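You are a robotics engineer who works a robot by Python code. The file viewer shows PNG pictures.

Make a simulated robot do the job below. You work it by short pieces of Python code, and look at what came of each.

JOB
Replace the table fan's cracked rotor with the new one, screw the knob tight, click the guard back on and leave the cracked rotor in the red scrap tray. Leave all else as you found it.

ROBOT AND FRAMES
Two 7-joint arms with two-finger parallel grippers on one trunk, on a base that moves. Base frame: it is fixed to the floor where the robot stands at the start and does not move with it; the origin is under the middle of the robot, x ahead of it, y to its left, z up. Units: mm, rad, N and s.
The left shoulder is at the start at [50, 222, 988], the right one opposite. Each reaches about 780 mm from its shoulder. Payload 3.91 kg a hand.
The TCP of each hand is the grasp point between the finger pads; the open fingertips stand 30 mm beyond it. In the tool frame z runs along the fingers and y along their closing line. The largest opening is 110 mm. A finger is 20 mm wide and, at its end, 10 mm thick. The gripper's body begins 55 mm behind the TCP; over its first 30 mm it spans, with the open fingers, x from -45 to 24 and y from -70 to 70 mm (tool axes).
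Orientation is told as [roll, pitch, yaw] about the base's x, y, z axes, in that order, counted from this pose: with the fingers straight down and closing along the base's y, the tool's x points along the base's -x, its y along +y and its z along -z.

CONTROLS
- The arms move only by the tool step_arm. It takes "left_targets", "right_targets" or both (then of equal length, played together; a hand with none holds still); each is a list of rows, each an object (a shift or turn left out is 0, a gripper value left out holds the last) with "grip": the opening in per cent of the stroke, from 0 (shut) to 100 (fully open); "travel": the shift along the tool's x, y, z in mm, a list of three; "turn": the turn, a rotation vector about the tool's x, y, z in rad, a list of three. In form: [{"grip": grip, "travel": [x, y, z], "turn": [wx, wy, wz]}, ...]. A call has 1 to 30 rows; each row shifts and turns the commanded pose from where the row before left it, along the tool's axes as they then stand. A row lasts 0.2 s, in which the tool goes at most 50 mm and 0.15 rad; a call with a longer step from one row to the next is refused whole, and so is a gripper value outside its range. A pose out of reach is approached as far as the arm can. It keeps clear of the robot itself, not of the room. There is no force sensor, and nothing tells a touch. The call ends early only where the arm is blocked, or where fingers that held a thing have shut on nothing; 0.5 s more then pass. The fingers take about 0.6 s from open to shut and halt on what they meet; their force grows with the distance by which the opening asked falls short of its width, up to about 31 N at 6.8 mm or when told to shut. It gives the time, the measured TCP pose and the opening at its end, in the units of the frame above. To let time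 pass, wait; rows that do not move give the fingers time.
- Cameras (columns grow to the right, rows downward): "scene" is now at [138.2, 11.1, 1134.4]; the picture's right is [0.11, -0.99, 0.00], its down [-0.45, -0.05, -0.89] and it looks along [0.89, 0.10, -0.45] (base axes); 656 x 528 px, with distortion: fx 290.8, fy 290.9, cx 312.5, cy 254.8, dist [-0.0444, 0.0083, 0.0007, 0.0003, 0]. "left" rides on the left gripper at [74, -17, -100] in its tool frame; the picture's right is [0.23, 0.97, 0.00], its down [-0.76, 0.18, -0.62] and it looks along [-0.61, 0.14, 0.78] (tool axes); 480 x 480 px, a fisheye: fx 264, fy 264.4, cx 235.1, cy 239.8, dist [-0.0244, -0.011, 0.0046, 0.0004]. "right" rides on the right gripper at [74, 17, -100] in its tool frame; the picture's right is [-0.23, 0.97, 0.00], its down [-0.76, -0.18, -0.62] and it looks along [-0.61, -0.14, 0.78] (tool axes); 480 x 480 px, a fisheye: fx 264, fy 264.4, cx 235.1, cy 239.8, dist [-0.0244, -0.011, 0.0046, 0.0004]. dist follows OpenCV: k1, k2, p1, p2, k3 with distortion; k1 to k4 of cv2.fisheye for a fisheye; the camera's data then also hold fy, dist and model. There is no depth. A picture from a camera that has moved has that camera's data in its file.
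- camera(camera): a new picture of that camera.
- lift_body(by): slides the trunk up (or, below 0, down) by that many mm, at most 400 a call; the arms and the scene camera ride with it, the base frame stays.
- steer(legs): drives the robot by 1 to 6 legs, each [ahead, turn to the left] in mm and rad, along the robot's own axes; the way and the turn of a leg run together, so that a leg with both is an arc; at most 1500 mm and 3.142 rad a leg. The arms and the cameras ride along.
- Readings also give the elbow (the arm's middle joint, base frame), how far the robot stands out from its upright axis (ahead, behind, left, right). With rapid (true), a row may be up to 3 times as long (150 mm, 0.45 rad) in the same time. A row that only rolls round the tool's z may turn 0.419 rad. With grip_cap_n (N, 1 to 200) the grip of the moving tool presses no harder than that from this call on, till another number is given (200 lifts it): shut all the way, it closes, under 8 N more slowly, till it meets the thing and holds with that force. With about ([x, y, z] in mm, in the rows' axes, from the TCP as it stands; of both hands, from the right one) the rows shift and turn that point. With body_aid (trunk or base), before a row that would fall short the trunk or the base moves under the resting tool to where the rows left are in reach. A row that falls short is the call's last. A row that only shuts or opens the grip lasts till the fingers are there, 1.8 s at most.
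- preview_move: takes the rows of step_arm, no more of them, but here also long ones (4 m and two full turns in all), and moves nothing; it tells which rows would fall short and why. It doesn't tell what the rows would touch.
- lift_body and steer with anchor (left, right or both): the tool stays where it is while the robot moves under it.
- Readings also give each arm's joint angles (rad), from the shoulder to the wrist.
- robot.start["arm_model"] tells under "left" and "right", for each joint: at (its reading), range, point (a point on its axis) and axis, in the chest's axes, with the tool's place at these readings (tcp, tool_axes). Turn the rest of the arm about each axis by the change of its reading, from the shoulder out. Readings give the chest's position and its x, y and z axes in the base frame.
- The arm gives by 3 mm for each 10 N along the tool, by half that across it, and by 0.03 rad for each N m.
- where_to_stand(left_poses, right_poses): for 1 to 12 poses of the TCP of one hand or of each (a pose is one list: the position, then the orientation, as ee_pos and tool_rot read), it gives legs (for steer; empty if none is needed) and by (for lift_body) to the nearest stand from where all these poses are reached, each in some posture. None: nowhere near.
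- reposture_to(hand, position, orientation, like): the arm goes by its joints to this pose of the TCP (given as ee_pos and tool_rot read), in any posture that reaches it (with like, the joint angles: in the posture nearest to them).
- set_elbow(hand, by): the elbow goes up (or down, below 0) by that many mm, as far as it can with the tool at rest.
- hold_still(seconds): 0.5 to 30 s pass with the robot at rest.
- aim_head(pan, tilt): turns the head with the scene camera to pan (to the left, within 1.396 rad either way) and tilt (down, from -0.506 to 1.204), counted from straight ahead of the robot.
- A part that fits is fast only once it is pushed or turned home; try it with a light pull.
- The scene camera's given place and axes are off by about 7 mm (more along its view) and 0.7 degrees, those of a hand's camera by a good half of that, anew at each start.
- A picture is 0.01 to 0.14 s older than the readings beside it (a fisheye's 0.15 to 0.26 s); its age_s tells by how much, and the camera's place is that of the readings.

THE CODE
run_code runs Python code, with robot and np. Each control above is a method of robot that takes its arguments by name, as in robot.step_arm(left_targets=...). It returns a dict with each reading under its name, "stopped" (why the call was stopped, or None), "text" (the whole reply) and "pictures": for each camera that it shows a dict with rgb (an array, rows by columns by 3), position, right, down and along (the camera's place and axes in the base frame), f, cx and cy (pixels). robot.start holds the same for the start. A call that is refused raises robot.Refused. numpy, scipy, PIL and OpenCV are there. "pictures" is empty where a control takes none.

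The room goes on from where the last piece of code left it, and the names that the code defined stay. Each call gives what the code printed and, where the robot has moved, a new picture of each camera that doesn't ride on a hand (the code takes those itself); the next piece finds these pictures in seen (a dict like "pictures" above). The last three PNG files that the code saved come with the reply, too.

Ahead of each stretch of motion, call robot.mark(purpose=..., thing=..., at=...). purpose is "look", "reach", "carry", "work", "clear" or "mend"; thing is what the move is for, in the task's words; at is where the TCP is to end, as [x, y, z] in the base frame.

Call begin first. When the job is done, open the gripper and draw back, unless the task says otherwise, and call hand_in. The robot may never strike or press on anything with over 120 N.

Request:
begin()

```text
The code runs in /workdir/runs/start0.
t: 0.0
left_ee_pos: [386.5, 220.2, 1011.6]
left_tool_rot: [0.001, 0.0, 0.002]
left_grip_width: 110.0
left_joint angles: [1.963, 0.857, -1.344, 1.784, -1.176, 2.011, -2.094]
left_elbow: [244.6, 436.6, 1071.6]
right_ee_pos: [322.8, -106.9, 1022.6]
right_tool_rot: [0.0, -0.001, 0.0]
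right_grip_width: 110.3
right_joint angles: [1.901, 0.552, -1.145, 1.904, -1.063, 2.011, -1.613]
right_elbow: [294.3, -363.7, 1080.1]
trunk travel left (down, up): [-230.0, 252.0]
robot x, y, heading: [-1.9, 1.9, -0.002]
stands out: [433.0, 293.0, 502.0, 430.0]
chest position: [1.6, 0.2, 988.6]
chest axes: [[1.0, 0.0, 0.0], [0.0, 1.0, 0.0], [0.0, 0.0, 1.0]]
head pan, tilt: [0.113, 0.471]
at 0 s; pictures: scene
```

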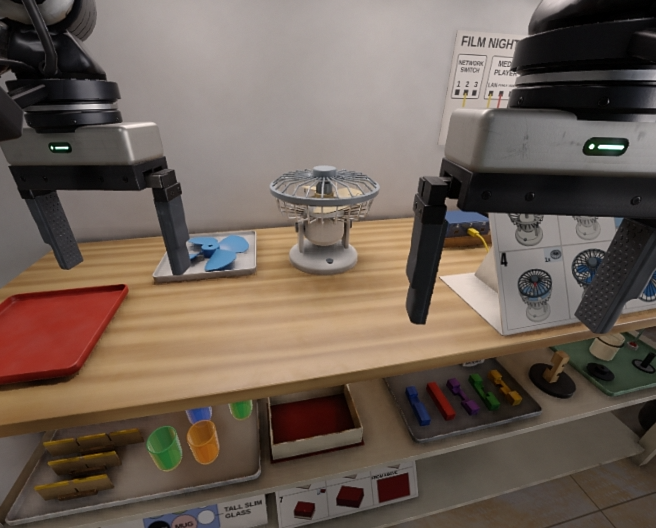

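```python
from PIL import Image
import cv2, json
print(robot.start.keys())
print(robot.start['arm_model'])
def save(p,name,scale=1,crop=None):
    im=p['rgb'] if isinstance(p,dict) else p
    im=np.asarray(im).astype(np.uint8)
    if crop: im=im[crop[1]:crop[3],crop[0]:crop[2]]
    if scale!=1: im=cv2.resize(im,None,fx=scale,fy=scale,interpolation=cv2.INTER_CUBIC)
    Image.fromarray(im).save(name)
P={}
for c in ['scene','left','right']:
    r=robot.camera(camera=c)
    P[c]=r['pictures'][c]
    print({k:v for k,v in P[c].items() if k!='rgb'})
save(P['scene'],'s.png',2)
save(P['left'],'l.png',2)
save(P['right'],'r.png',2)
```

```text
dict_keys(['stopped', 'text', 't', 'left_ee_pos', 'left_tool_rot', 'left_grip_width', 'left_joint angles', 'left_elbow', 'right_ee_pos', 'right_tool_rot', 'right_grip_width', 'right_joint angles', 'right_elbow', 'trunk travel left (down, up)', 'robot x, y, heading', 'stands out', 'chest position', 'chest axes', 'head pan, tilt', 'pictures', 'arm_model'])
{'left': {'at': [1.96315, 0.85713, -1.34408, 1.78425, -1.176, 2.00992, -2.09352], 'range': [[-1.15192, 2.96706], [-0.40143, 2.56563], [-2.56563, 2.56563], [0.03491, 2.51327], [-2.86234, 2.86234], [-2.00713, 2.00713], [-3.00197, 3.00197]], 'point': [[50.0, 157.8, 0.0], [50.0, 222.2, 0.0], [104.0, 289.7, 22.3], [241.9, 434.4, 84.3], [298.0, 374.3, 130.4], [386.7, 220.8, 213.7], [386.7, 220.8, 158.7]], 'axis': [[0.0, -1.0, 0.0], [-0.3824, 0.0, 0.924], [-0.6049, -0.7559, -0.2503], [0.5295, -0.1471, -0.8354], [-0.453, 0.7836, -0.4251], [0.8657, 0.5006, 0.0002], [-0.0002, -0.0002, 1.0]], 'slides': [False, False, False, False, False, False, False], 'tcp': [386.8, 220.9, 23.7], 'tool_axes': [[-1.0, -0.0015, -0.0002], [-0.0015, 1.0, 0.0002], [0.0002, 0.0002, -1.0]]}, 'right': {'at': [1.90136, 0.55222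, -1.14529, 1.90363, -1.0636, 2.00992, -1.61199], 'range': [[-1.15192, 2.96706], [-0.40143, 2.56563], [-2.56563, 2.56563], [0.03491, 2.51327], [-2.86234, 2.86234], [-2.00713, 2.00713], [-3.00197, 3.00197]], 'point': [[50.0, -157.8, 0.0], [50.0, -222.2, 0.0], [121.9, -269.1, 24.7], [296.0, -362.9, 93.1], [316.8, -284.4, 141.1], [324.1, -107.3, 224.4], [324.1, -107.3, 169.4]], 'axis': [[0.0, -1.0, 0.0], [0.3246, 0.0, -0.9459], [0.8053, -0.5246, 0.2763], [-0.5004, -0.3514, 0.7913], [0.0374, 0.9043, 0.4252], [-0.9991, 0.0412, 0.0003], [-0.0003, 0.0001, -1.0]], 'slides': [False, False, False, False, False, False, False], 'tcp': [324.0, -107.2, 34.4], 'tool_axes': [[-1.0, 0.0001, 0.0003], [0.0001, 1.0, 0.0001], [-0.0003, 0.0001, -1.0]]}}
{'position': array([ 138.2,   11.1, 1134.4]), 'right': array([ 0.1126, -0.9936,  0.    ]), 'down': array([-0.4514, -0.0511, -0.8908]), 'along': array([ 0.8852,  0.1003, -0.4543]), 'f': 290.8, 'cx': 312.5, 'cy': 254.8, 'fy': 290.9, 'dist': array([-0.0444,  0.0083,  0.0007,  0.0003,  0.    ]), 'model': 'radial', 'age_s': 0.066}
{'position': array([ 313.1,  202.9, 1111. ]), 'right': array([-0.2288,  0.9735,  0.001 ]), 'down': array([0.7613, 0.1783, 0.6234]), 'along': array([ 0.6066,  0.1434, -0.7819]), 'f': 264.0, 'cx': 235.1, 'cy': 239.8, 'fy': 264.4, 'dist': array([-0.0244, -0.011 ,  0.0046,  0.0004]), 'model': 'fisheye', 'age_s': 0.19}
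{'position': array([ 250.5,  -90.7, 1124. ]), 'right': array([ 2.279e-01,  9.737e-01, -5.000e-04]), 'down': array([ 0.7619, -0.1781,  0.6228]), 'along': array([ 0.6064, -0.1423, -0.7823]), 'f': 264.0, 'cx': 235.1, 'cy': 239.8, 'fy': 264.4, 'dist': array([-0.0244, -0.011 ,  0.0046,  0.0004]), 'model': 'fisheye', 'age_s': 0.169}
at 0 s; pictures: s.png, l.png, r.png
```

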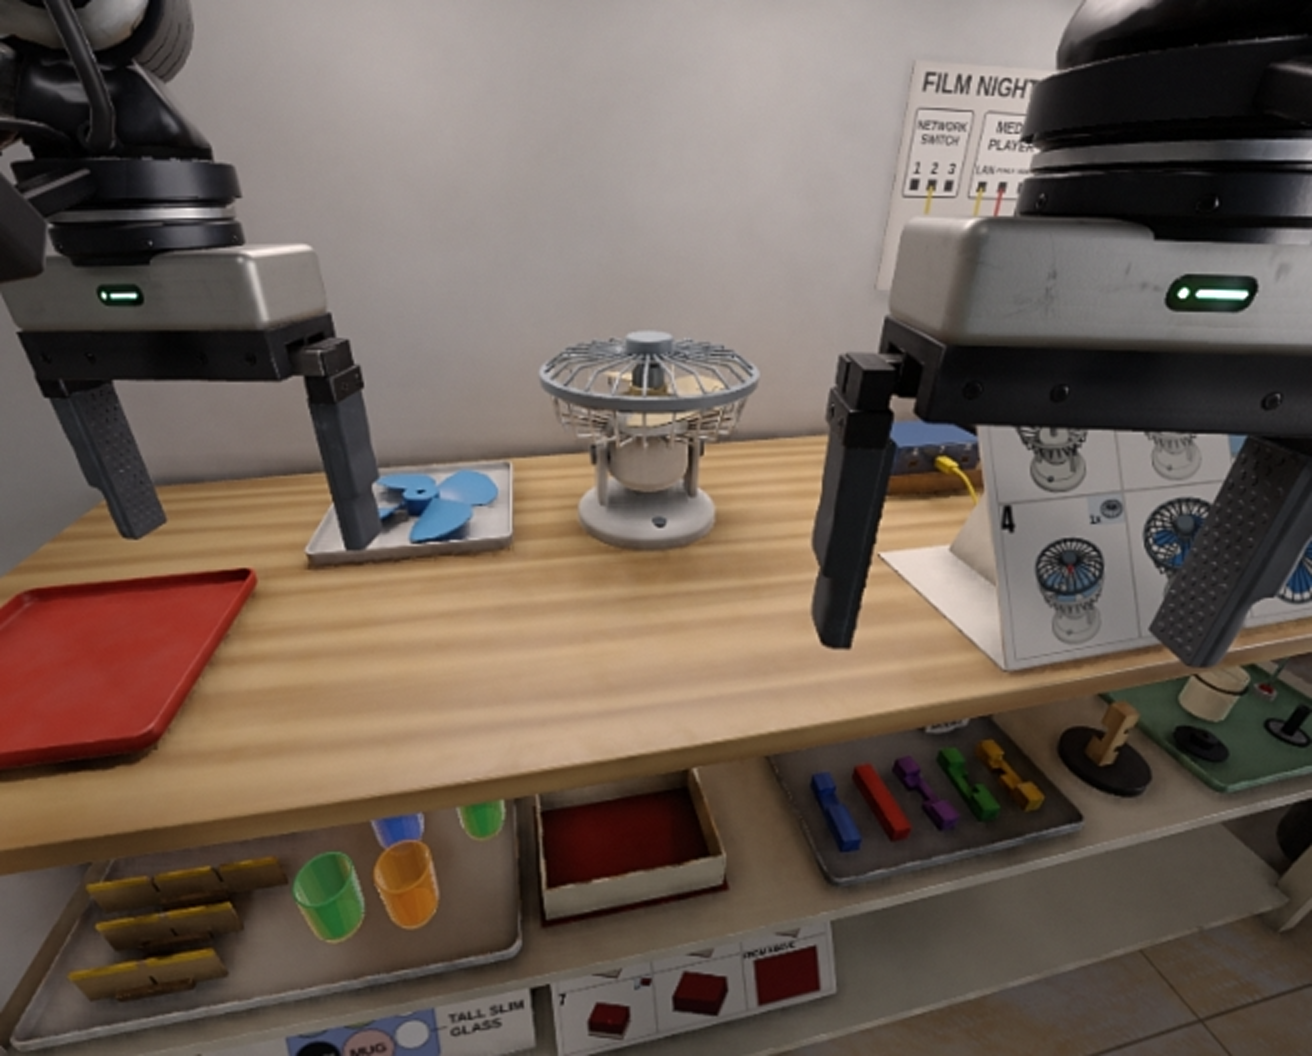

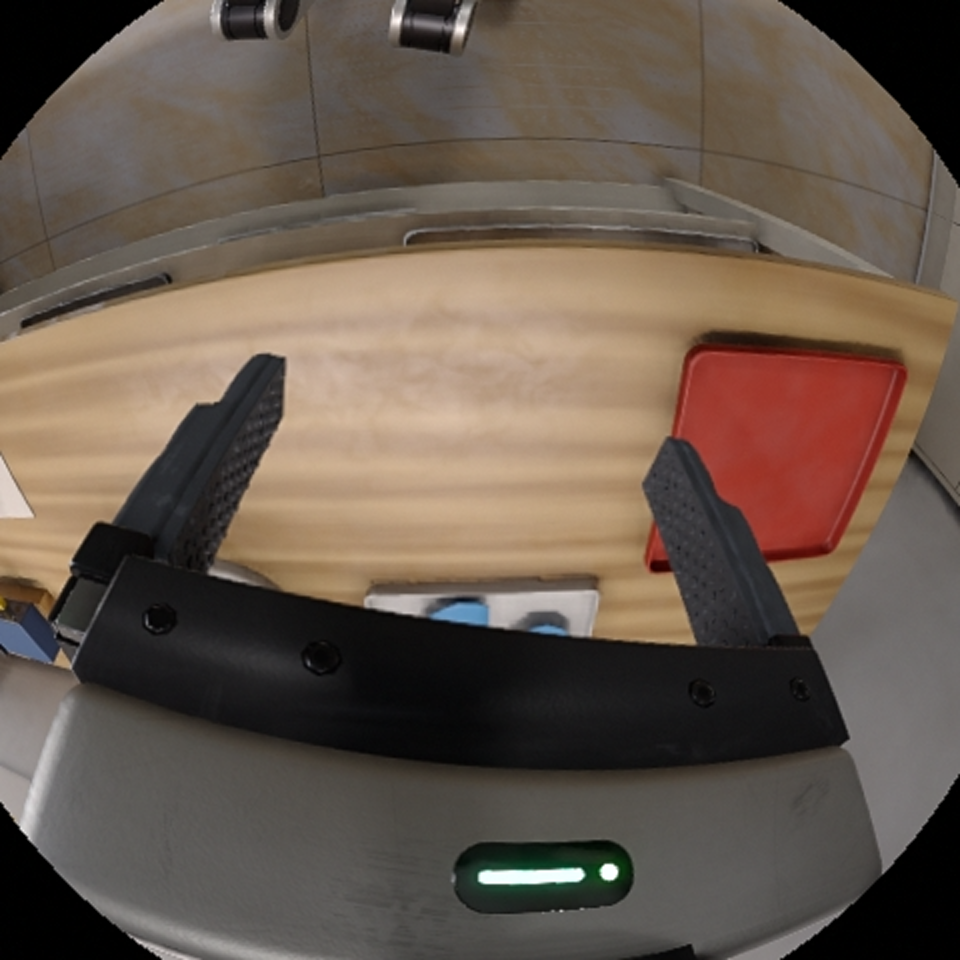

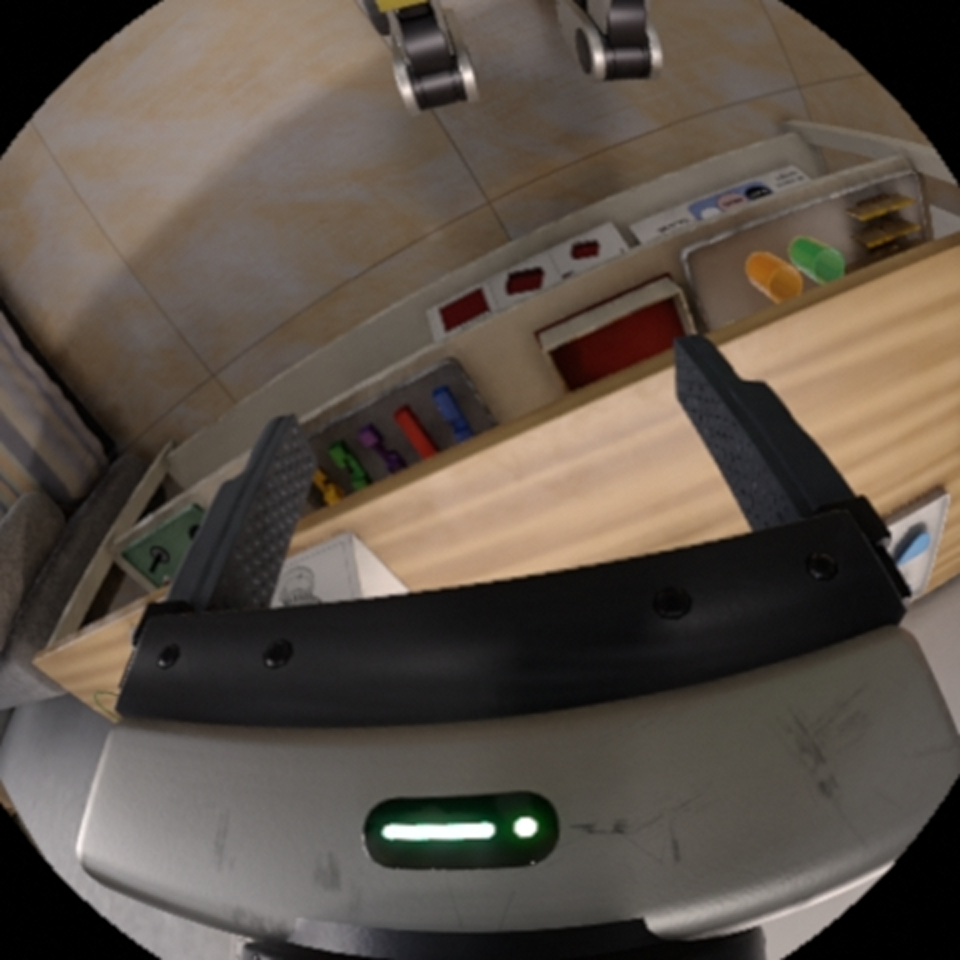

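```python
from scipy.spatial.transform import Rotation as Rot
def K_of(p): return np.array([[p['f'],0,p['cx']],[0,p['fy'],p['cy']],[0,0,1.]])
def Rc(p):
    R=np.array([p['right'],p['down'],p['along']],float).T
    u,s,vt=np.linalg.svd(R); return u@vt
def ray(p,uv):
    pts=np.array(uv,float).reshape(-1,1,2)
    if p['model']=='fisheye':
        n=cv2.fisheye.undistortPoints(pts,K_of(p),np.array(p['dist'],float).reshape(4,1)).reshape(-1,2)
    else:
        n=cv2.undistortPointsIter(pts,K_of(p),np.array(p['dist'],float),None,None,(3,50,1e-9)).reshape(-1,2)
    d=np.c_[n,np.ones(len(n))]@Rc(p).T
    d/=np.linalg.norm(d,axis=1)[:,None]
    return d[0] if np.ndim(uv)==1 else d
def proj(p,X):
    X=np.array(X,float); one=X.ndim==1
    Y=(X.reshape(-1,3)-p['position'])@Rc(p)
    if p['model']=='fisheye':
        r=np.hypot(Y[:,0],Y[:,1]); th=np.arctan2(r,Y[:,2]); k=p['dist']
        td=th*(1+k[0]*th**2+k[1]*th**4+k[2]*th**6+k[3]*th**8)
        s=td/np.maximum(r,1e-9)
        uv=np.c_[p['f']*Y[:,0]*s+p['cx'],p['fy']*Y[:,1]*s+p['cy']]
    else:
        uv=cv2.projectPoints(Y.reshape(-1,1,3),np.zeros(3),np.zeros(3),K_of(p),np.array(p['dist'],float))[0].reshape(-1,2)
    return uv[0] if one else uv
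def onz(p,uv,z):
    d=ray(p,uv); o=np.array(p['position'],float)
    if d.ndim==1: return o+d*(z-o[2])/d[2]
    return o+d*((z-o[2])/d[:,2])[:,None]
def tri(obs):
    A=np.zeros((3,3));b=np.zeros(3)
    for p,uv in obs:
        d=ray(p,uv);M=np.eye(3)-np.outer(d,d);A+=M;b+=M@p['position']
    X=np.linalg.solve(A,b)
    res=[np.linalg.norm(np.cross(X-p['position'],ray(p,uv))) for p,uv in obs]
    return X.round(1),np.round(res,1)
np.set_printoptions(suppress=True,precision=3,linewidth=150)
S0,L0,R0=P['scene'],P['left'],P['right']
h=lambda u,v:(u/2-.25,v/2-.25)
print(tri([(S0,h(253,571)),(L0,h(649,571))]))
print(tri([(S0,h(150,745)),(L0,h(690,349))]))
print(tri([(S0,h(511,537)),(L0,h(366,594))]))
print(tri([(S0,h(308,553)),(L0,h(598,591))]))
print(tri([(S0,h(880,553)),(L0,h(33,516))]))
print(tri([(S0,h(1005,669)),(R0,h(353,534))]))
save(S0,'a.png',8,(255,150,395,290))
save(S0,'b.png',8,(140,215,270,295))
save(S0,'c.png',6,(470,190,656,345))
```

```text
(array([584.8, 430.4, 824. ]), array([11.8, 11.8]))
(array([407.5, 399.7, 777.4]), array([12.5, 12.5]))
(array([677.9, 197.2, 821. ]), array([3.9, 3.9]))
(array([613.8, 390.5, 829.3]), array([9.1, 9.1]))
(array([ 723.6, -210.7,  794.9]), array([1.3, 1.3]))
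(array([ 539.2, -265.2,  797. ]), array([0.2, 0.2]))
at 0 s; pictures: a.png, b.png, c.png
```

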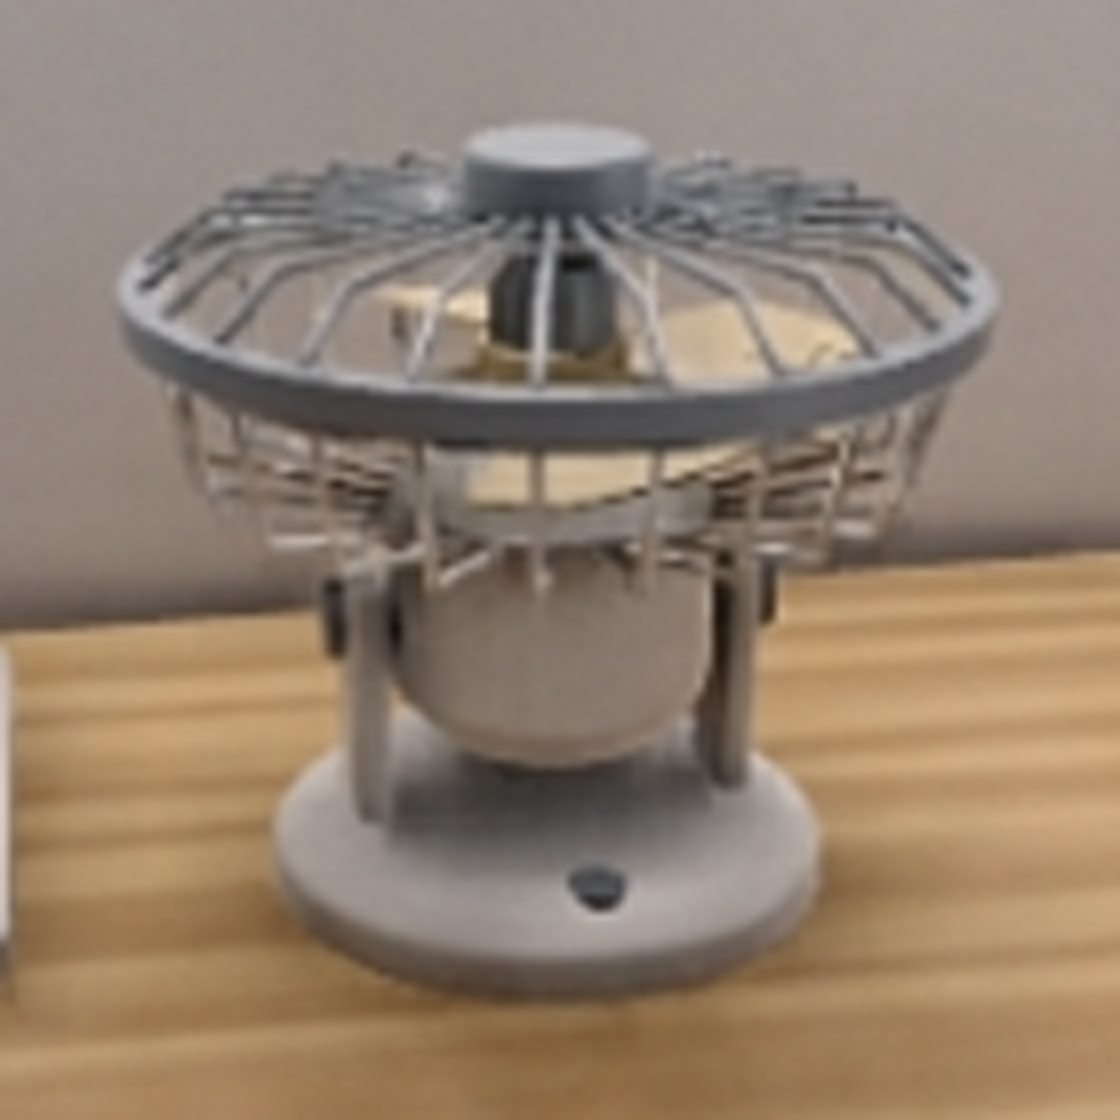

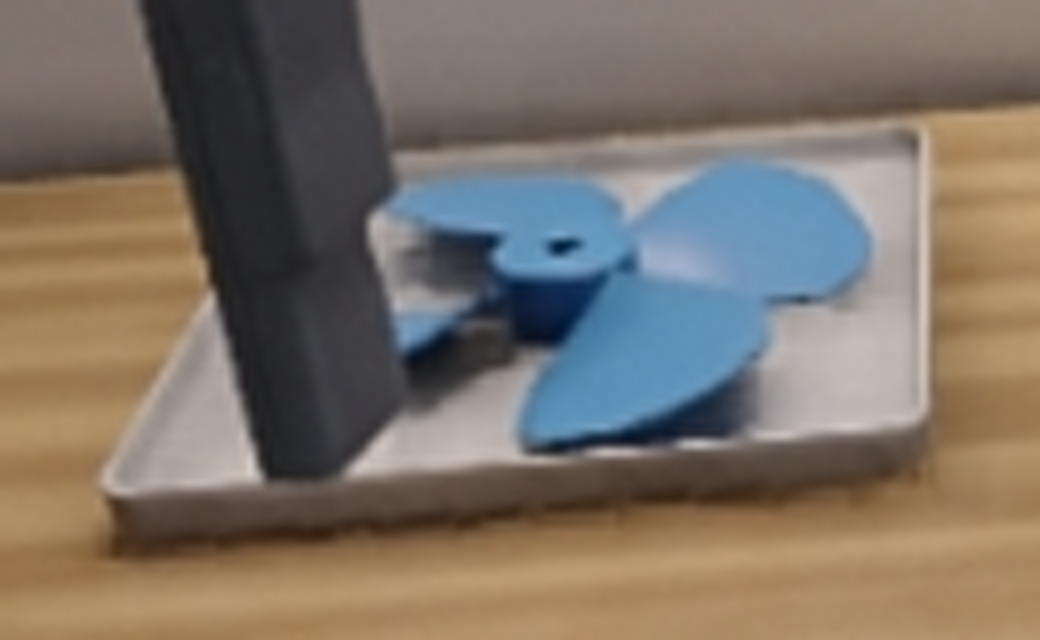

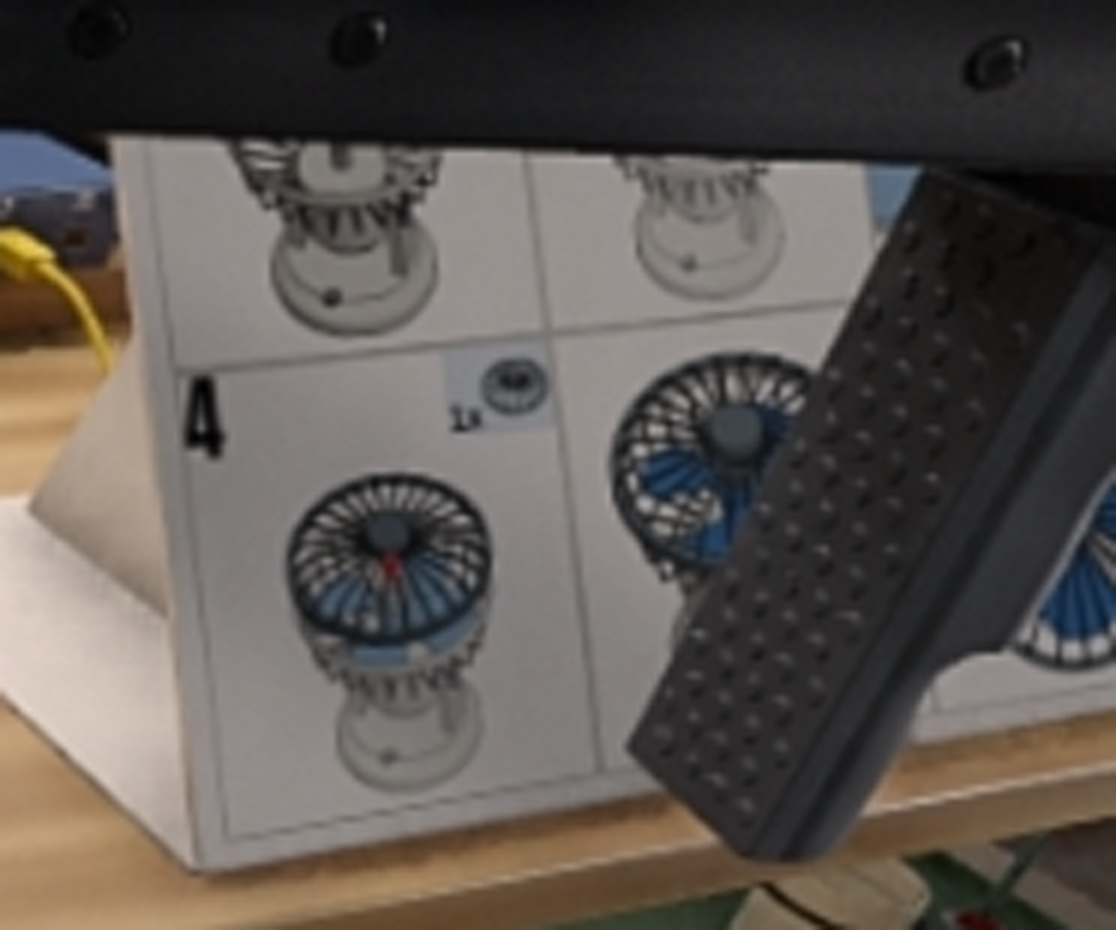

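```python
zt=795
def cr(u,v,s,o): return (o[0]+(u+.5)/s-.5,o[1]+(v+.5)/s-.5)
for n,uv,z in [('fan base front bottom',cr(545,995,8,(255,150)),zt),('base L',cr(272,850,8,(255,150)),zt+10),('base R',cr(820,850,8,(255,150)),zt+10),
 ('table edge L',h(0,848),zt),('table edge mid',h(650,752),zt),('table edge R',h(1150,660),zt),('back edge',h(530,457),zt),('back edge',h(800,438),zt),
 ('wtray',h(511,537),zt+12),('wtray',h(308,553),zt+12),('wtray',h(511,461),zt+12),('hub',cr(565,245,8,(140,215)),zt+28),
 ('red',h(253,571),zt+12),('red',h(150,745),zt+12),('red',h(20,592),zt+12)]:
    print(n,onz(S0,uv,z))
for n,uv,z in [('red',h(649,571),zt+12),('red',h(690,349),zt+12),('red',h(907,366),zt+12),('red',h(834,553),zt+12),('w',h(366,594),zt+12),('w',h(598,591),zt+12),('edge',h(0,342),zt),('edge',h(480,250),zt),('edge',h(950,297),zt)]:
    print('L',n,onz(L0,uv,z))
for uv in [h(330,518),h(600,393),h(950,248)]: print('R',onz(R0,uv,zt))
for n,uv in [('cap top',(558,148)),('capL',(464,150)),('capR',(652,150)),('rimL',(116,300)),('rimR',(1000,295)),('knobL',(490,300)),('knobR',(614,300))]:
    d=ray(S0,cr(*uv,8,(255,150))); t=(800-138.2)/d[0]; print(n,S0['position']+t*d)
```

```text
fan base front bottom [706.895  52.212 795.   ]
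base L [767.87  142.135 805.   ]
base R [786.991 -26.547 805.   ]
table edge L [302.088 417.506 795.   ]
table edge mid [425.823  26.201 795.   ]
table edge R [ 565.486 -401.439  795.   ]
back edge [964.753 255.478 795.   ]
back edge [1102.393 -179.498  795.   ]
wtray [694.56  205.303 807.   ]
wtray [634.493 417.514 807.   ]
wtray [916.848 270.927 807.   ]
hub [769.192 343.807 823.   ]
red [593.692 454.28  807.   ]
red [376.863 375.627 807.   ]
red [528.635 668.204 807.   ]
L red [614.7   440.551 807.   ]
L red [407.81  374.779 807.   ]
L red [348.31 584.14 807.  ]
L red [557.119 651.948 807.   ]
L w [701.722 195.26  807.   ]
L w [649.696 403.37  807.   ]
L edge [ 501.415 -179.8    795.   ]
L edge [385.621 225.996 795.   ]
L edge [270.393 613.904 795.   ]
R [ 518.606 -279.354  795.   ]
R [448.411 -41.015 795.   ]
R [353.208 303.054 795.   ]
cap top [ 800.      59.595 1013.37 ]
capL [ 800.      85.965 1012.269]
capR [ 800.      33.432 1013.4  ]
rimL [800.    188.654 967.21 ]
rimR [800.    -65.533 975.867]
knobL [800.     78.43  970.091]
knobR [800.     42.8   971.106]
at 0 s; pictures: none, as the robot has not moved
```

```python
print(onz(L0,h(255,38),30),onz(L0,h(430,52),30),onz(R0,h(440,108),30),onz(R0,h(625,78),30))
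print(tri([(L0,h(245,25)),(R0,h(440,90))]),tri([(L0,h(432,35)),(R0,h(625,62))]))
# shelf front edge
print('shelf tray corner',tri([(S0,h(520,950)),(L0,h(407,233))]), tri([(S0,h(832,880)),(R0,h(452,358))]))
print('card lower corner',tri([(S0,h(835,992)),(R0,h(428,310))]))
r=robot.where_to_stand(left_poses=[[785,58,970,0,0,0.3],[785,58,1080,0,0,0.3],[770,340,835,0,0,0.3],[480,510,840,0,0,0.3]],right_poses=[[785,58,1100,0,0,0.3],[785,58,980,0,0,0.3],[560,100,860,0,0,0.3]])
print(r['text'])
```

```text
[ 161.155 -270.37    30.   ] [166.093  90.649  30.   ] [ 191.433 -138.313   30.   ] [185.681 235.298  30.   ]
(array([ 192.3, -115.9,  424.7]), array([4.1, 4.1])) (array([188.3, 127.2, 406.1]), array([4.1, 4.1]))
shelf tray corner (array([462. , 159.5, 427. ]), array([6.3, 6.3])) (array([ 560.3, -187.8,  442. ]), array([3.4, 3.4]))
card lower corner (array([ 595.6, -257.4,  101.9]), array([4.1, 4.1]))
legs: None
by: None
at 0 s; pictures: scene
```

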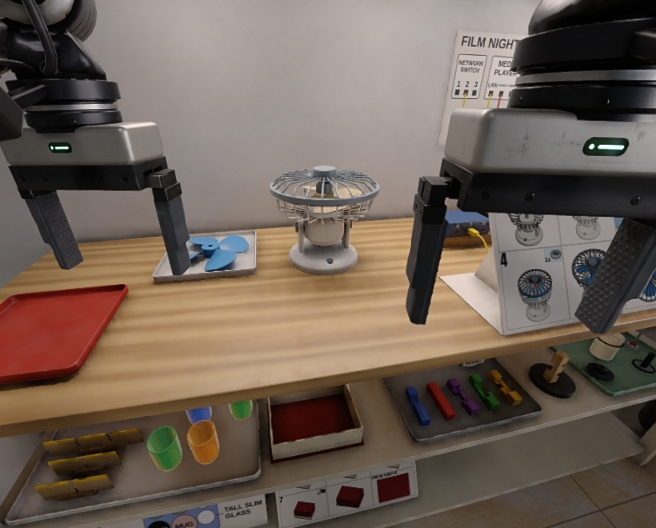

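```python
for lp,rp in [(None,[[785,58,1000,0,0,0.3]]),([[770,340,835,0,0,0.3]],None),([[785,58,970,0,0,0.3]],None),([[785,58,970,0,0,0.3],[770,340,835,0,0,0.3]],None),
  ([[785,58,970,0,0,0.3],[770,340,835,0,0,0.3]],[[785,58,1000,0,0,0.3]]),([[785,58,970,0,0,0.3]],[[785,58,1000,0,0,0.3],[785,58,1080,0,0,0.3]]),
  ([[785,58,970,0,0,0.3],[785,58,1080,0,0,0.3],[770,340,835,0,0,0.3],[480,510,840,0,0,0.3]],None)]:
    kw={}
    if lp: kw['left_poses']=lp
    if rp: kw['right_poses']=rp
    r=robot.where_to_stand(**kw); print(lp,rp,r['text'].replace('\n',' '))
AM=robot.start['arm_model']
def fk(hand,q,full=False):
    m=AM[hand]; R=np.eye(3); t=np.zeros(3); pts=[]
    for i in range(7):
        a=np.array(m['axis'][i]);a=a/np.linalg.norm(a);p=np.array(m['point'][i])
        pts.append(R@p+t)
        Ri=Rot.from_rotvec(a*(q[i]-m['at'][i])).as_matrix()
        t=t+R@(p-Ri@p); R=R@Ri
    T=np.array(m['tool_axes']).T
    if full: return R@np.array(m['tcp'])+t,R@T,np.array(pts)
    return R@np.array(m['tcp'])+t,R@T
for hnd in ['left','right']:
    p=np.array(AM[hnd]['point']); print(np.linalg.norm(p[3]-p[1]),np.linalg.norm(p[5]-p[3]))
    for q4 in [0.035,0.2,0.4,0.6]:
        q=np.array(AM[hnd]['at']);q[3]=q4;pp=fk(hnd,q,True)[2];print(q4,np.linalg.norm(pp[5]-pp[1]))
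```

```text
None [[785, 58, 1000, 0, 0, 0.3]] legs: [[150.0, 0.0], [0.0, 1.047]] by: 100.0
[[770, 340, 835, 0, 0, 0.3]] None legs: [[150.0, 0.0], [0.0, -0.524]] by: 0.0
[[785, 58, 970, 0, 0, 0.3]] None legs: [[150.0, 0.0], [0.0, -1.047]] by: 0.0
[[785, 58, 970, 0, 0, 0.3], [770, 340, 835, 0, 0, 0.3]] None legs: [[150.0, 0.0], [0.0, -1.047]] by: 0.0
[[785, 58, 970, 0, 0, 0.3], [770, 340, 835, 0, 0, 0.3]] [[785, 58, 1000, 0, 0, 0.3]] legs: None by: None
[[785, 58, 970, 0, 0, 0.3]] [[785, 58, 1000, 0, 0, 0.3], [785, 58, 1080, 0, 0, 0.3]] legs: None by: None
[[785, 58, 970, 0, 0, 0.3], [785, 58, 1080, 0, 0, 0.3], [770, 340, 835, 0, 0, 0.3], [480, 510, 840, 0, 0, 0.3]] None legs: [[150.0, 0.0], [0.0, -1.047]] by: 100.0
298.2632059104844 288.68037688765753
0.035 586.1899965624946
0.2 586.646654121265
0.4 581.8532688910711
0.6 571.2478071086373
298.29532346317467 288.7224618903074
0.035 586.2666962107461
0.2 586.7191878902638
0.4 581.9200914098129
0.6 571.308247211936
at 0 s; pictures: scene
```

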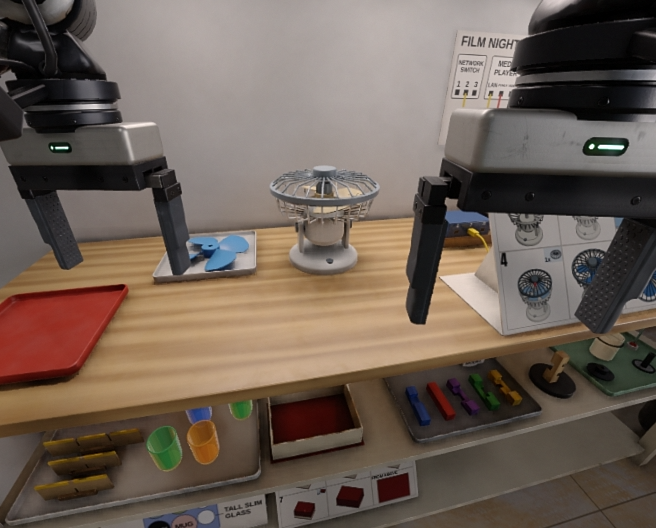

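```python
robot.mark(purpose='reach',thing='table fan',at=[323,-107,1222])
r=robot.lift_body(by=200); print(r['text'])
def snap(cs=('scene','left','right')):
    return [robot.camera(camera=c)['pictures'][c] for c in cs]
S1,L1,R1=snap()
save(S1,'s.png',2);save(L1,'l.png',2);save(R1,'r.png',2)
```

```text
t: 3.0
left_ee_pos: [386.8, 222.0, 1211.7]
left_tool_rot: [0.001, 0.0, 0.002]
left_grip_width: 110.0
left_joint angles: [1.96, 0.859, -1.342, 1.787, -1.178, 2.011, -2.093]
left_elbow: [239.2, 436.3, 1271.7]
right_ee_pos: [323.2, -107.2, 1221.6]
right_tool_rot: [0.0, -0.001, 0.0]
right_grip_width: 110.3
right_joint angles: [1.899, 0.553, -1.145, 1.906, -1.065, 2.009, -1.611]
right_elbow: [297.6, -362.2, 1280.6]
trunk travel left (down, up): [-430.0, 52.0]
robot x, y, heading: [-1.9, 1.9, -0.002]
stands out: [433.0, 293.0, 502.0, 430.0]
chest position: [-0.3, 0.1, 1188.5]
chest axes: [[1.0, 0.0, -0.0001], [0.0, 1.0, 0.0], [0.0001, 0.0, 1.0]]
head pan, tilt: [0.113, 0.471]
at 3 s; pictures: scene, s.png, l.png, r.png
```

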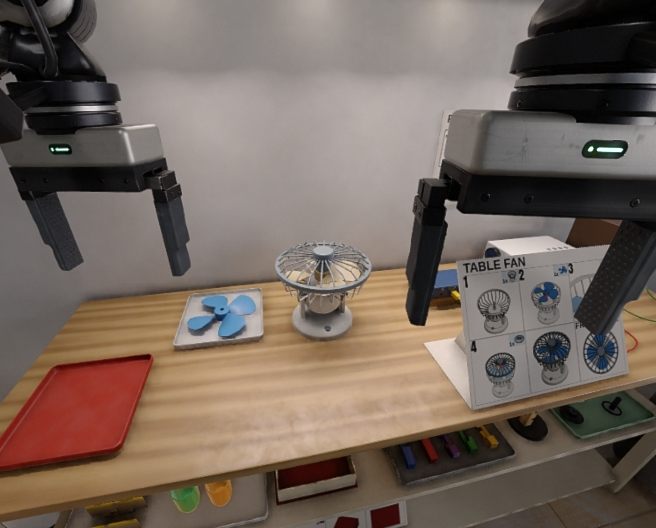

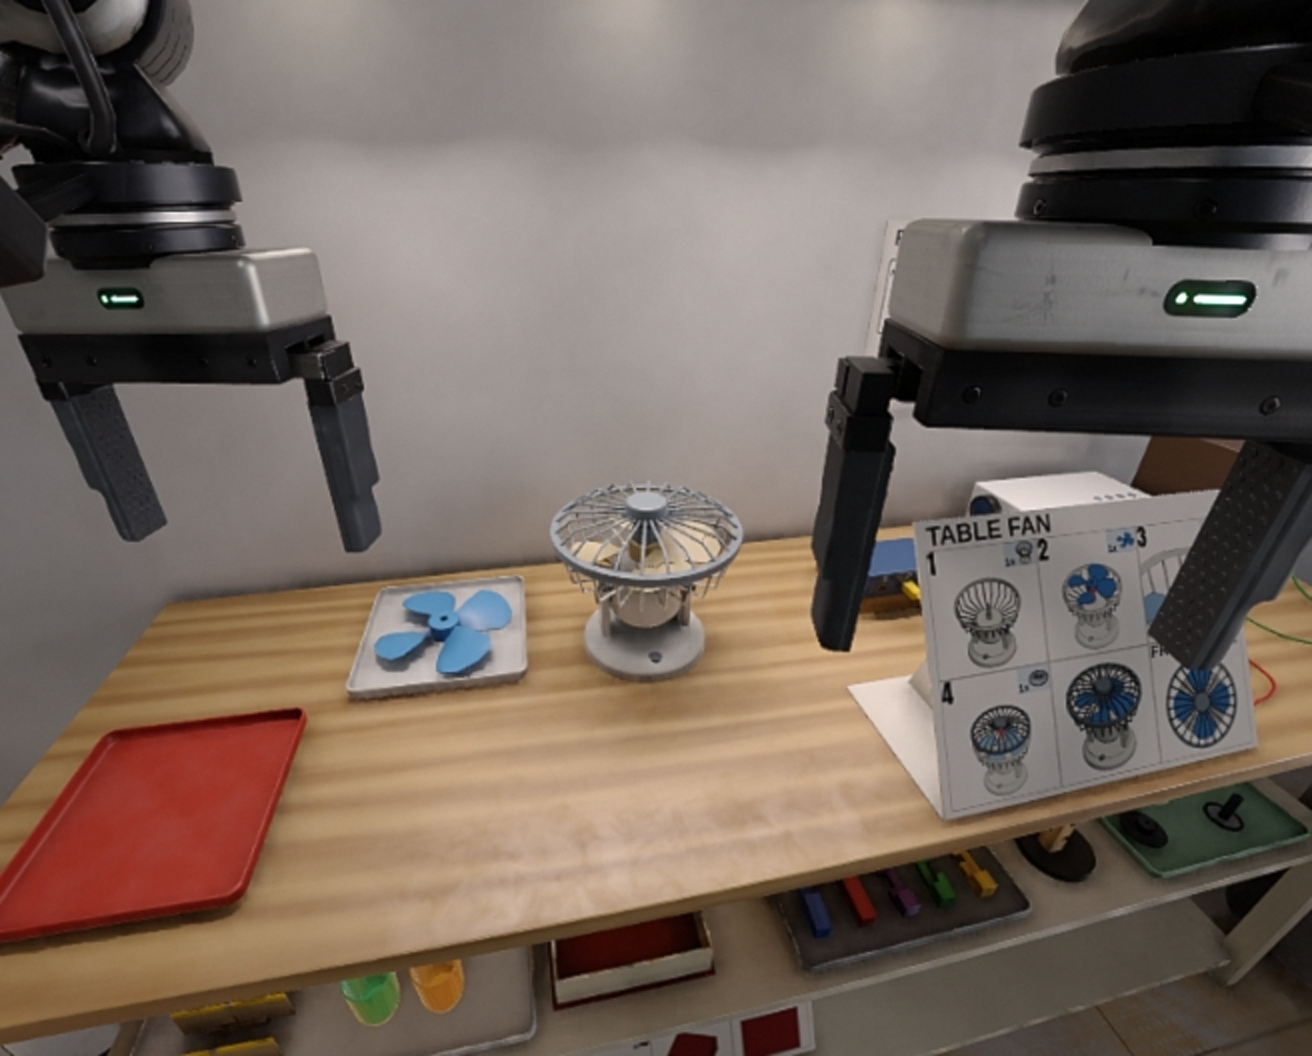

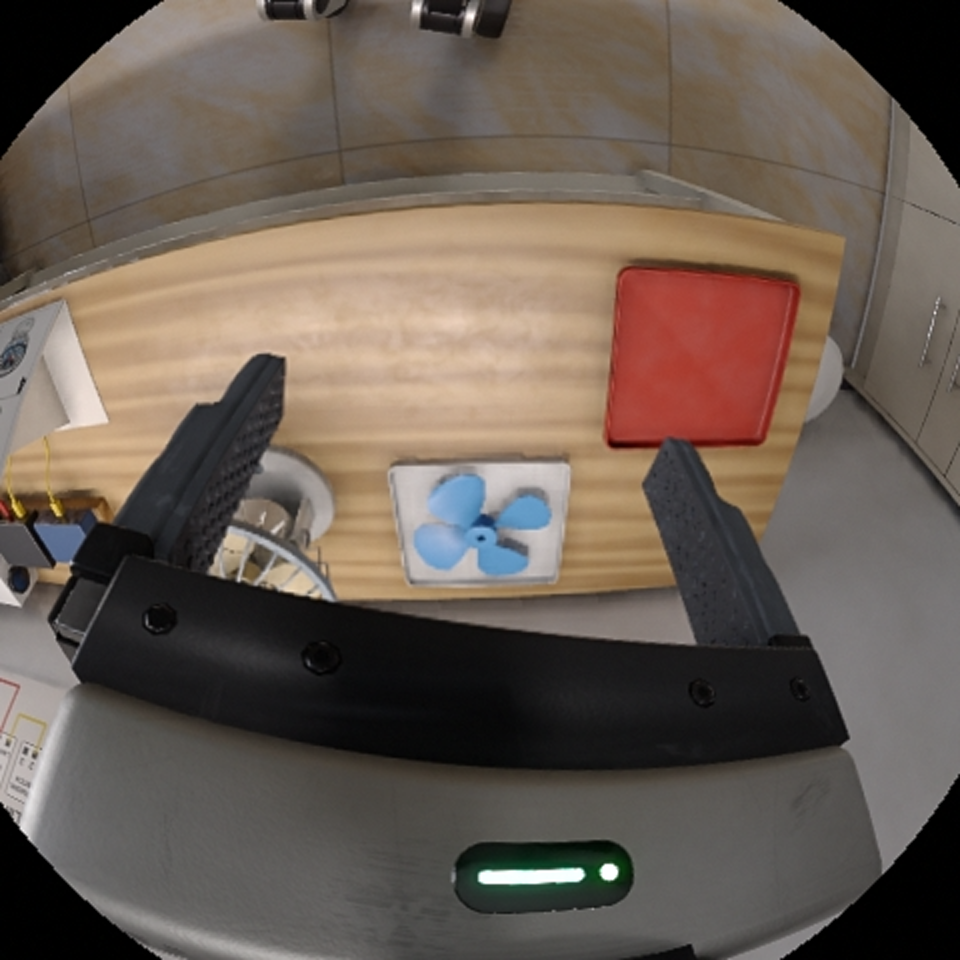

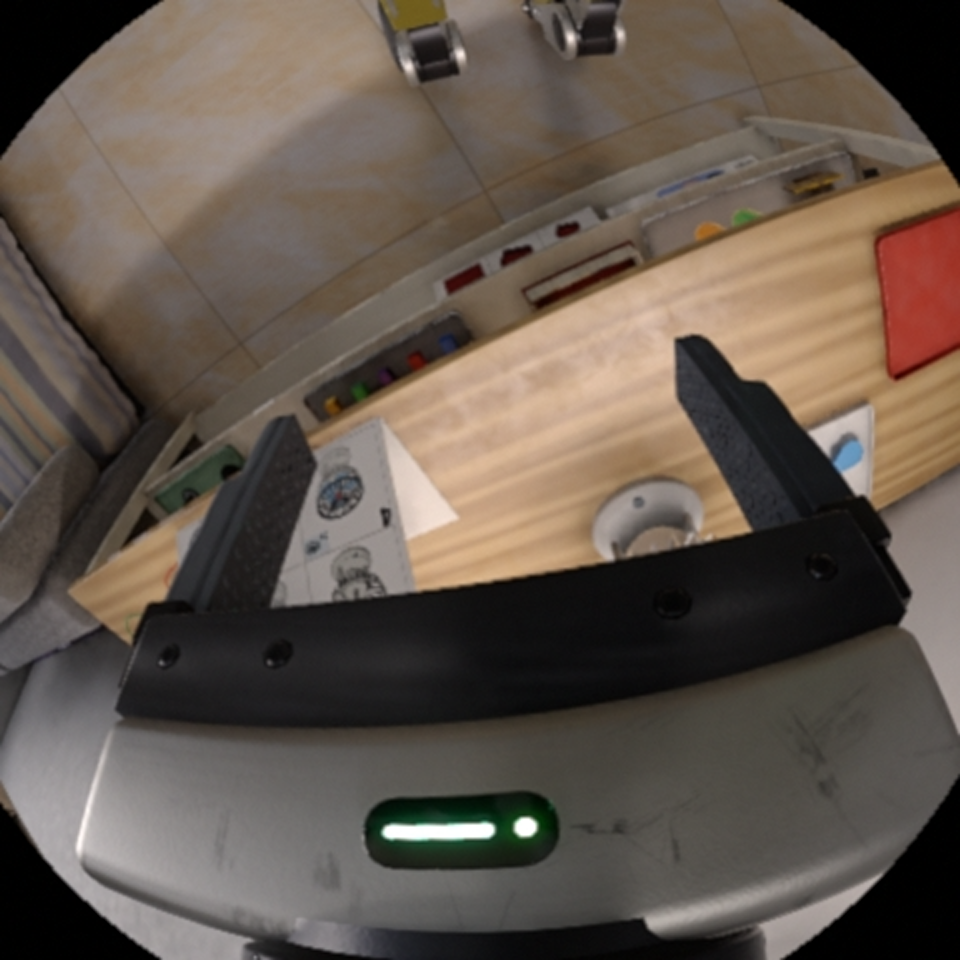

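```python
print('knees',tri([(L1,h(287,8)),(R1,h(437,65))]),tri([(L1,h(442,20)),(R1,h(597,42))]))
print('cap',tri([(S0,cr(558,148,8,(255,150))),(S1,h(646,500))]))
print('button',tri([(S0,cr(598,885,8,(255,150))),(S1,h(655,656))]),tri([(S0,cr(598,885,8,(255,150))),(S1,h(655,656)),(R1,h(638,502))]))
print('card',tri([(S0,h(880,553)),(S1,h(848,686))]),tri([(L0,h(33,516)),(L1,h(107,422))]),tri([(S0,h(880,553)),(S1,h(848,686)),(R1,h(458,518)),(L0,h(33,516)),(L1,h(107,422))]))
print('hub',tri([(S0,cr(565,245,8,(140,215))),(S1,h(443,619))]),tri([(S1,h(443,619)),(L1,h(481,538))]))
print('shelf',onz(S0,[h(330,1012),h(835,915),h(1312,790)],425)@np.array([.955,.296,0]))
print('edge',onz(S1,[h(0,1022),h(650,897),h(1312,748)],795)@np.array([.955,.296,0]))
print('edgeL',onz(L1,[h(70,285),h(480,205),h(843,238)],795)@np.array([.955,.296,0]))
print('edgeR',onz(R1,[h(330,443),h(600,295),h(940,168)],795)@np.array([.955,.296,0]))
save(S1,'a.png',9,(265,230,385,350))
save(L1,'b.png',10,(190,220,290,300))
save(S1,'c.png',6,(450,240,640,415))
```

```text
knees (array([ 138.4, -116. ,  487. ]), array([5.3, 5.3])) (array([141.4, 123. , 498.5]), array([5.1, 5.1]))
cap (array([ 791.9,   59.2, 1014.8]), array([0.2, 0.2]))
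button (array([728.3,  39.1, 819.9]), array([0., 0.])) (array([740.9,  35.3, 809.1]), array([5.8, 4.5, 9.6]))
card (array([ 725.6, -211.3,  795.3]), array([0.3, 0.3])) (array([ 739.6, -227.7,  780.7]), array([0.4, 0.4])) (array([ 727.8, -215.4,  792. ]), array([3. , 3.3, 5.6, 1.8, 2.8]))
hub (array([765.1, 342.1, 824.9]), array([0.4, 0.4])) (array([737.8, 320.6, 857.1]), array([9.1, 9.1]))
shelf [460.555 453.306 462.223]
edge [417.967 423.804 426.493]
edgeL [428.912 436.818 445.631]
edgeR [436.056 428.801 438.529]
at 3 s; pictures: a.png, b.png, c.png
```

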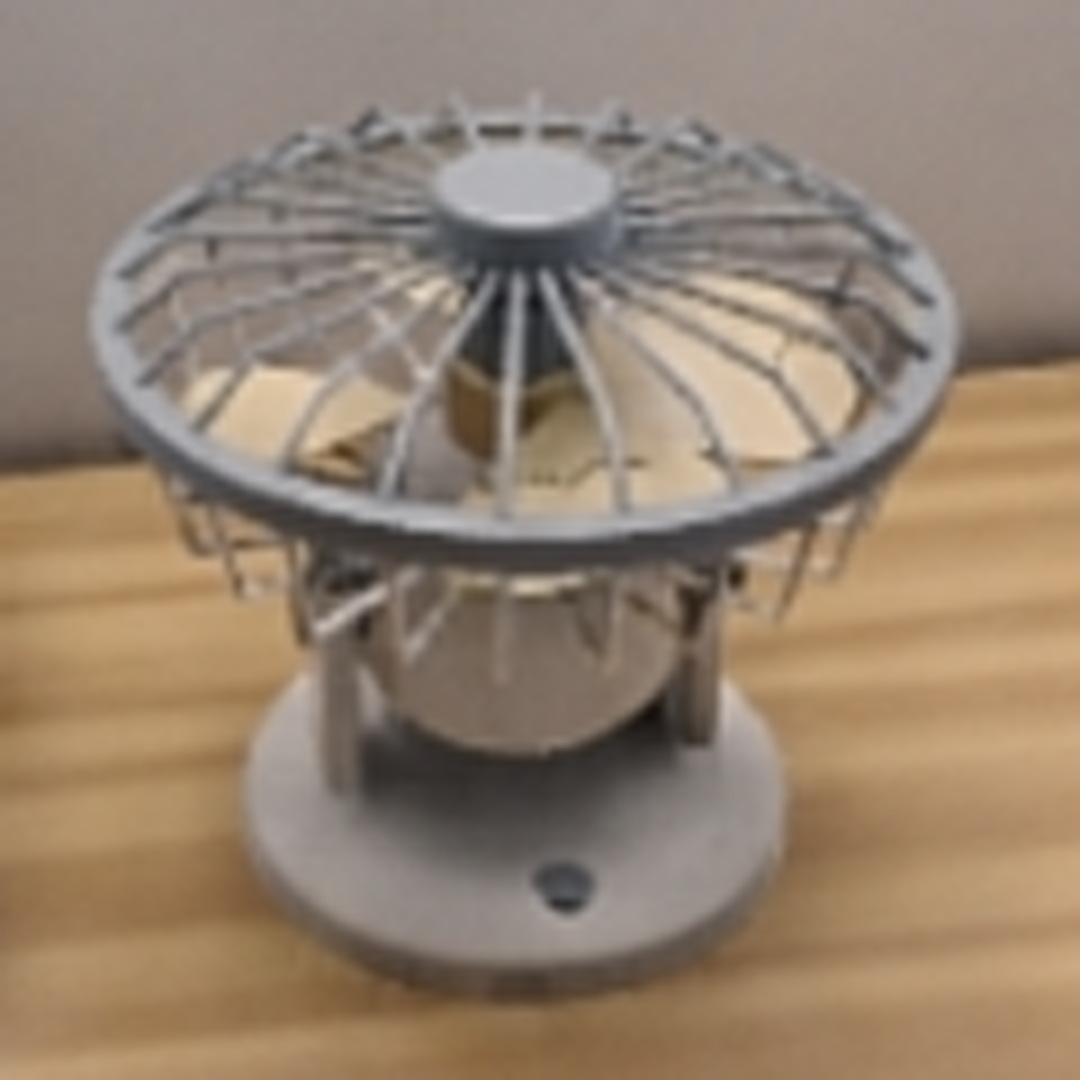

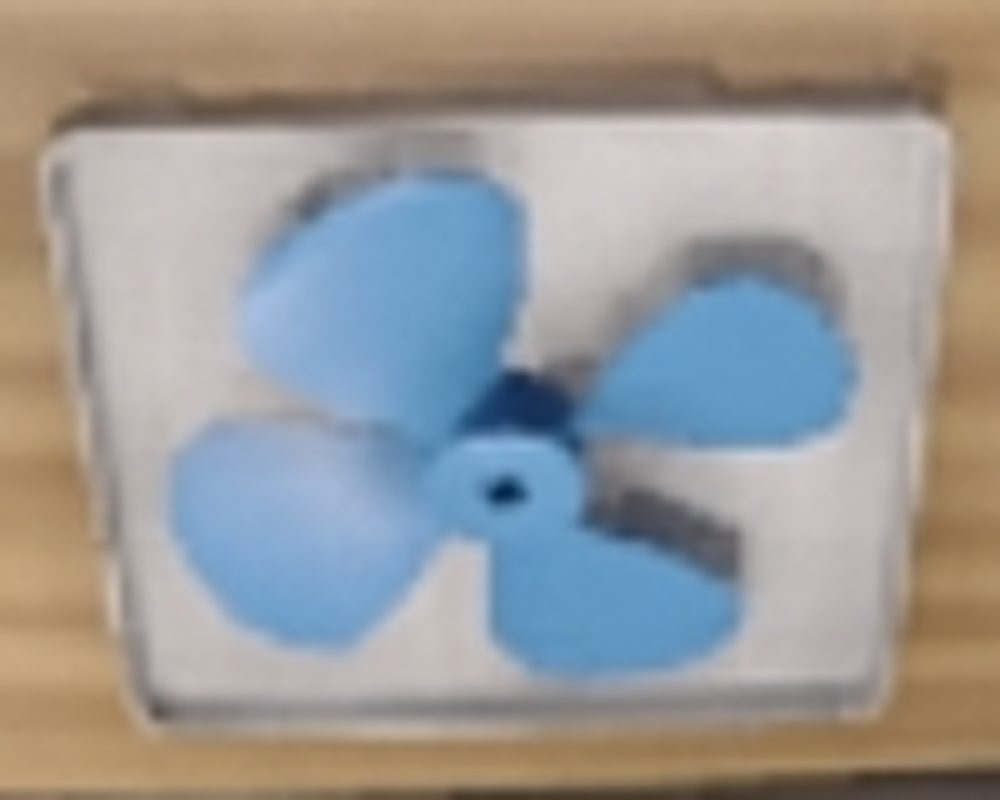

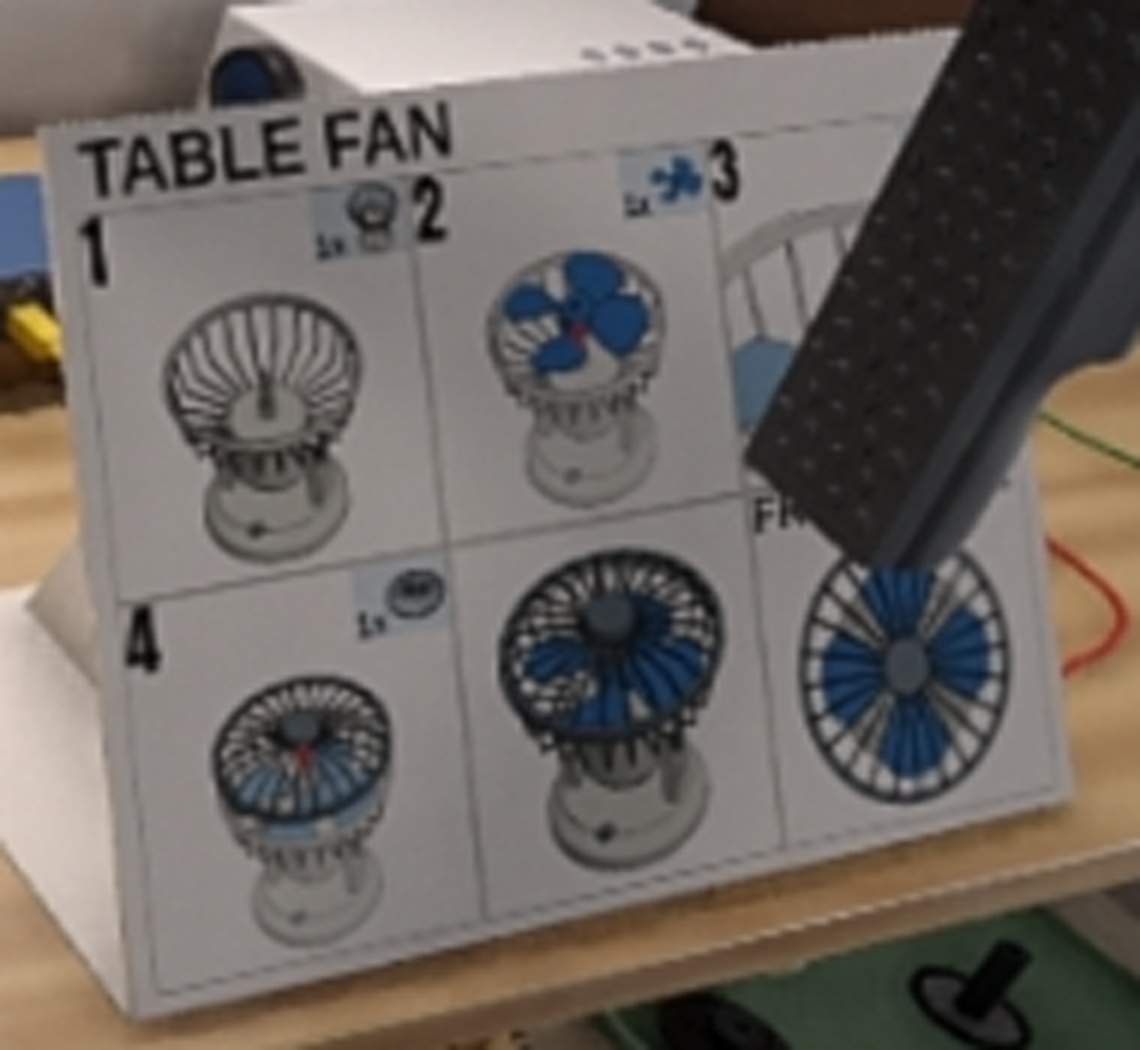

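```python
robot.mark(purpose='reach',thing='table fan',at=[585,-67,1222])
r=robot.steer(legs=[[255,0.1]]); print(r['text'])
S2,L2,R2=snap()
save(S2,'s.png',2);save(L2,'l.png',2);save(R2,'r.png',2)
```

```text
t: 9.0
left_ee_pos: [535.2, 252.3, 1211.9]
left_tool_rot: [-0.002, 0.0, 0.066]
left_grip_width: 110.0
left_joint angles: [1.96, 0.857, -1.34, 1.785, -1.178, 2.011, -2.093]
left_elbow: [377.3, 453.7, 1275.9]
right_ee_pos: [494.1, -80.4, 1223.8]
right_tool_rot: [0.0, 0.0, 0.064]
right_grip_width: 110.3
right_joint angles: [1.899, 0.552, -1.145, 1.904, -1.065, 2.011, -1.611]
right_elbow: [486.3, -335.9, 1284.0]
trunk travel left (down, up): [-431.0, 52.0]
robot x, y, heading: [167.3, 7.3, 0.064]
stands out: [433.0, 293.0, 502.0, 430.0]
chest position: [165.4, 6.1, 1188.9]
chest axes: [[0.9979, 0.0649, 0.0], [-0.0649, 0.9979, 0.0], [0.0, 0.0, 1.0]]
head pan, tilt: [0.113, 0.471]
stopped in leg 1: the robot was blocked (the scanner: something stands in the base's way); the commanded pose is now the measured one
at 9 s; pictures: scene, s.png, l.png, r.png
```

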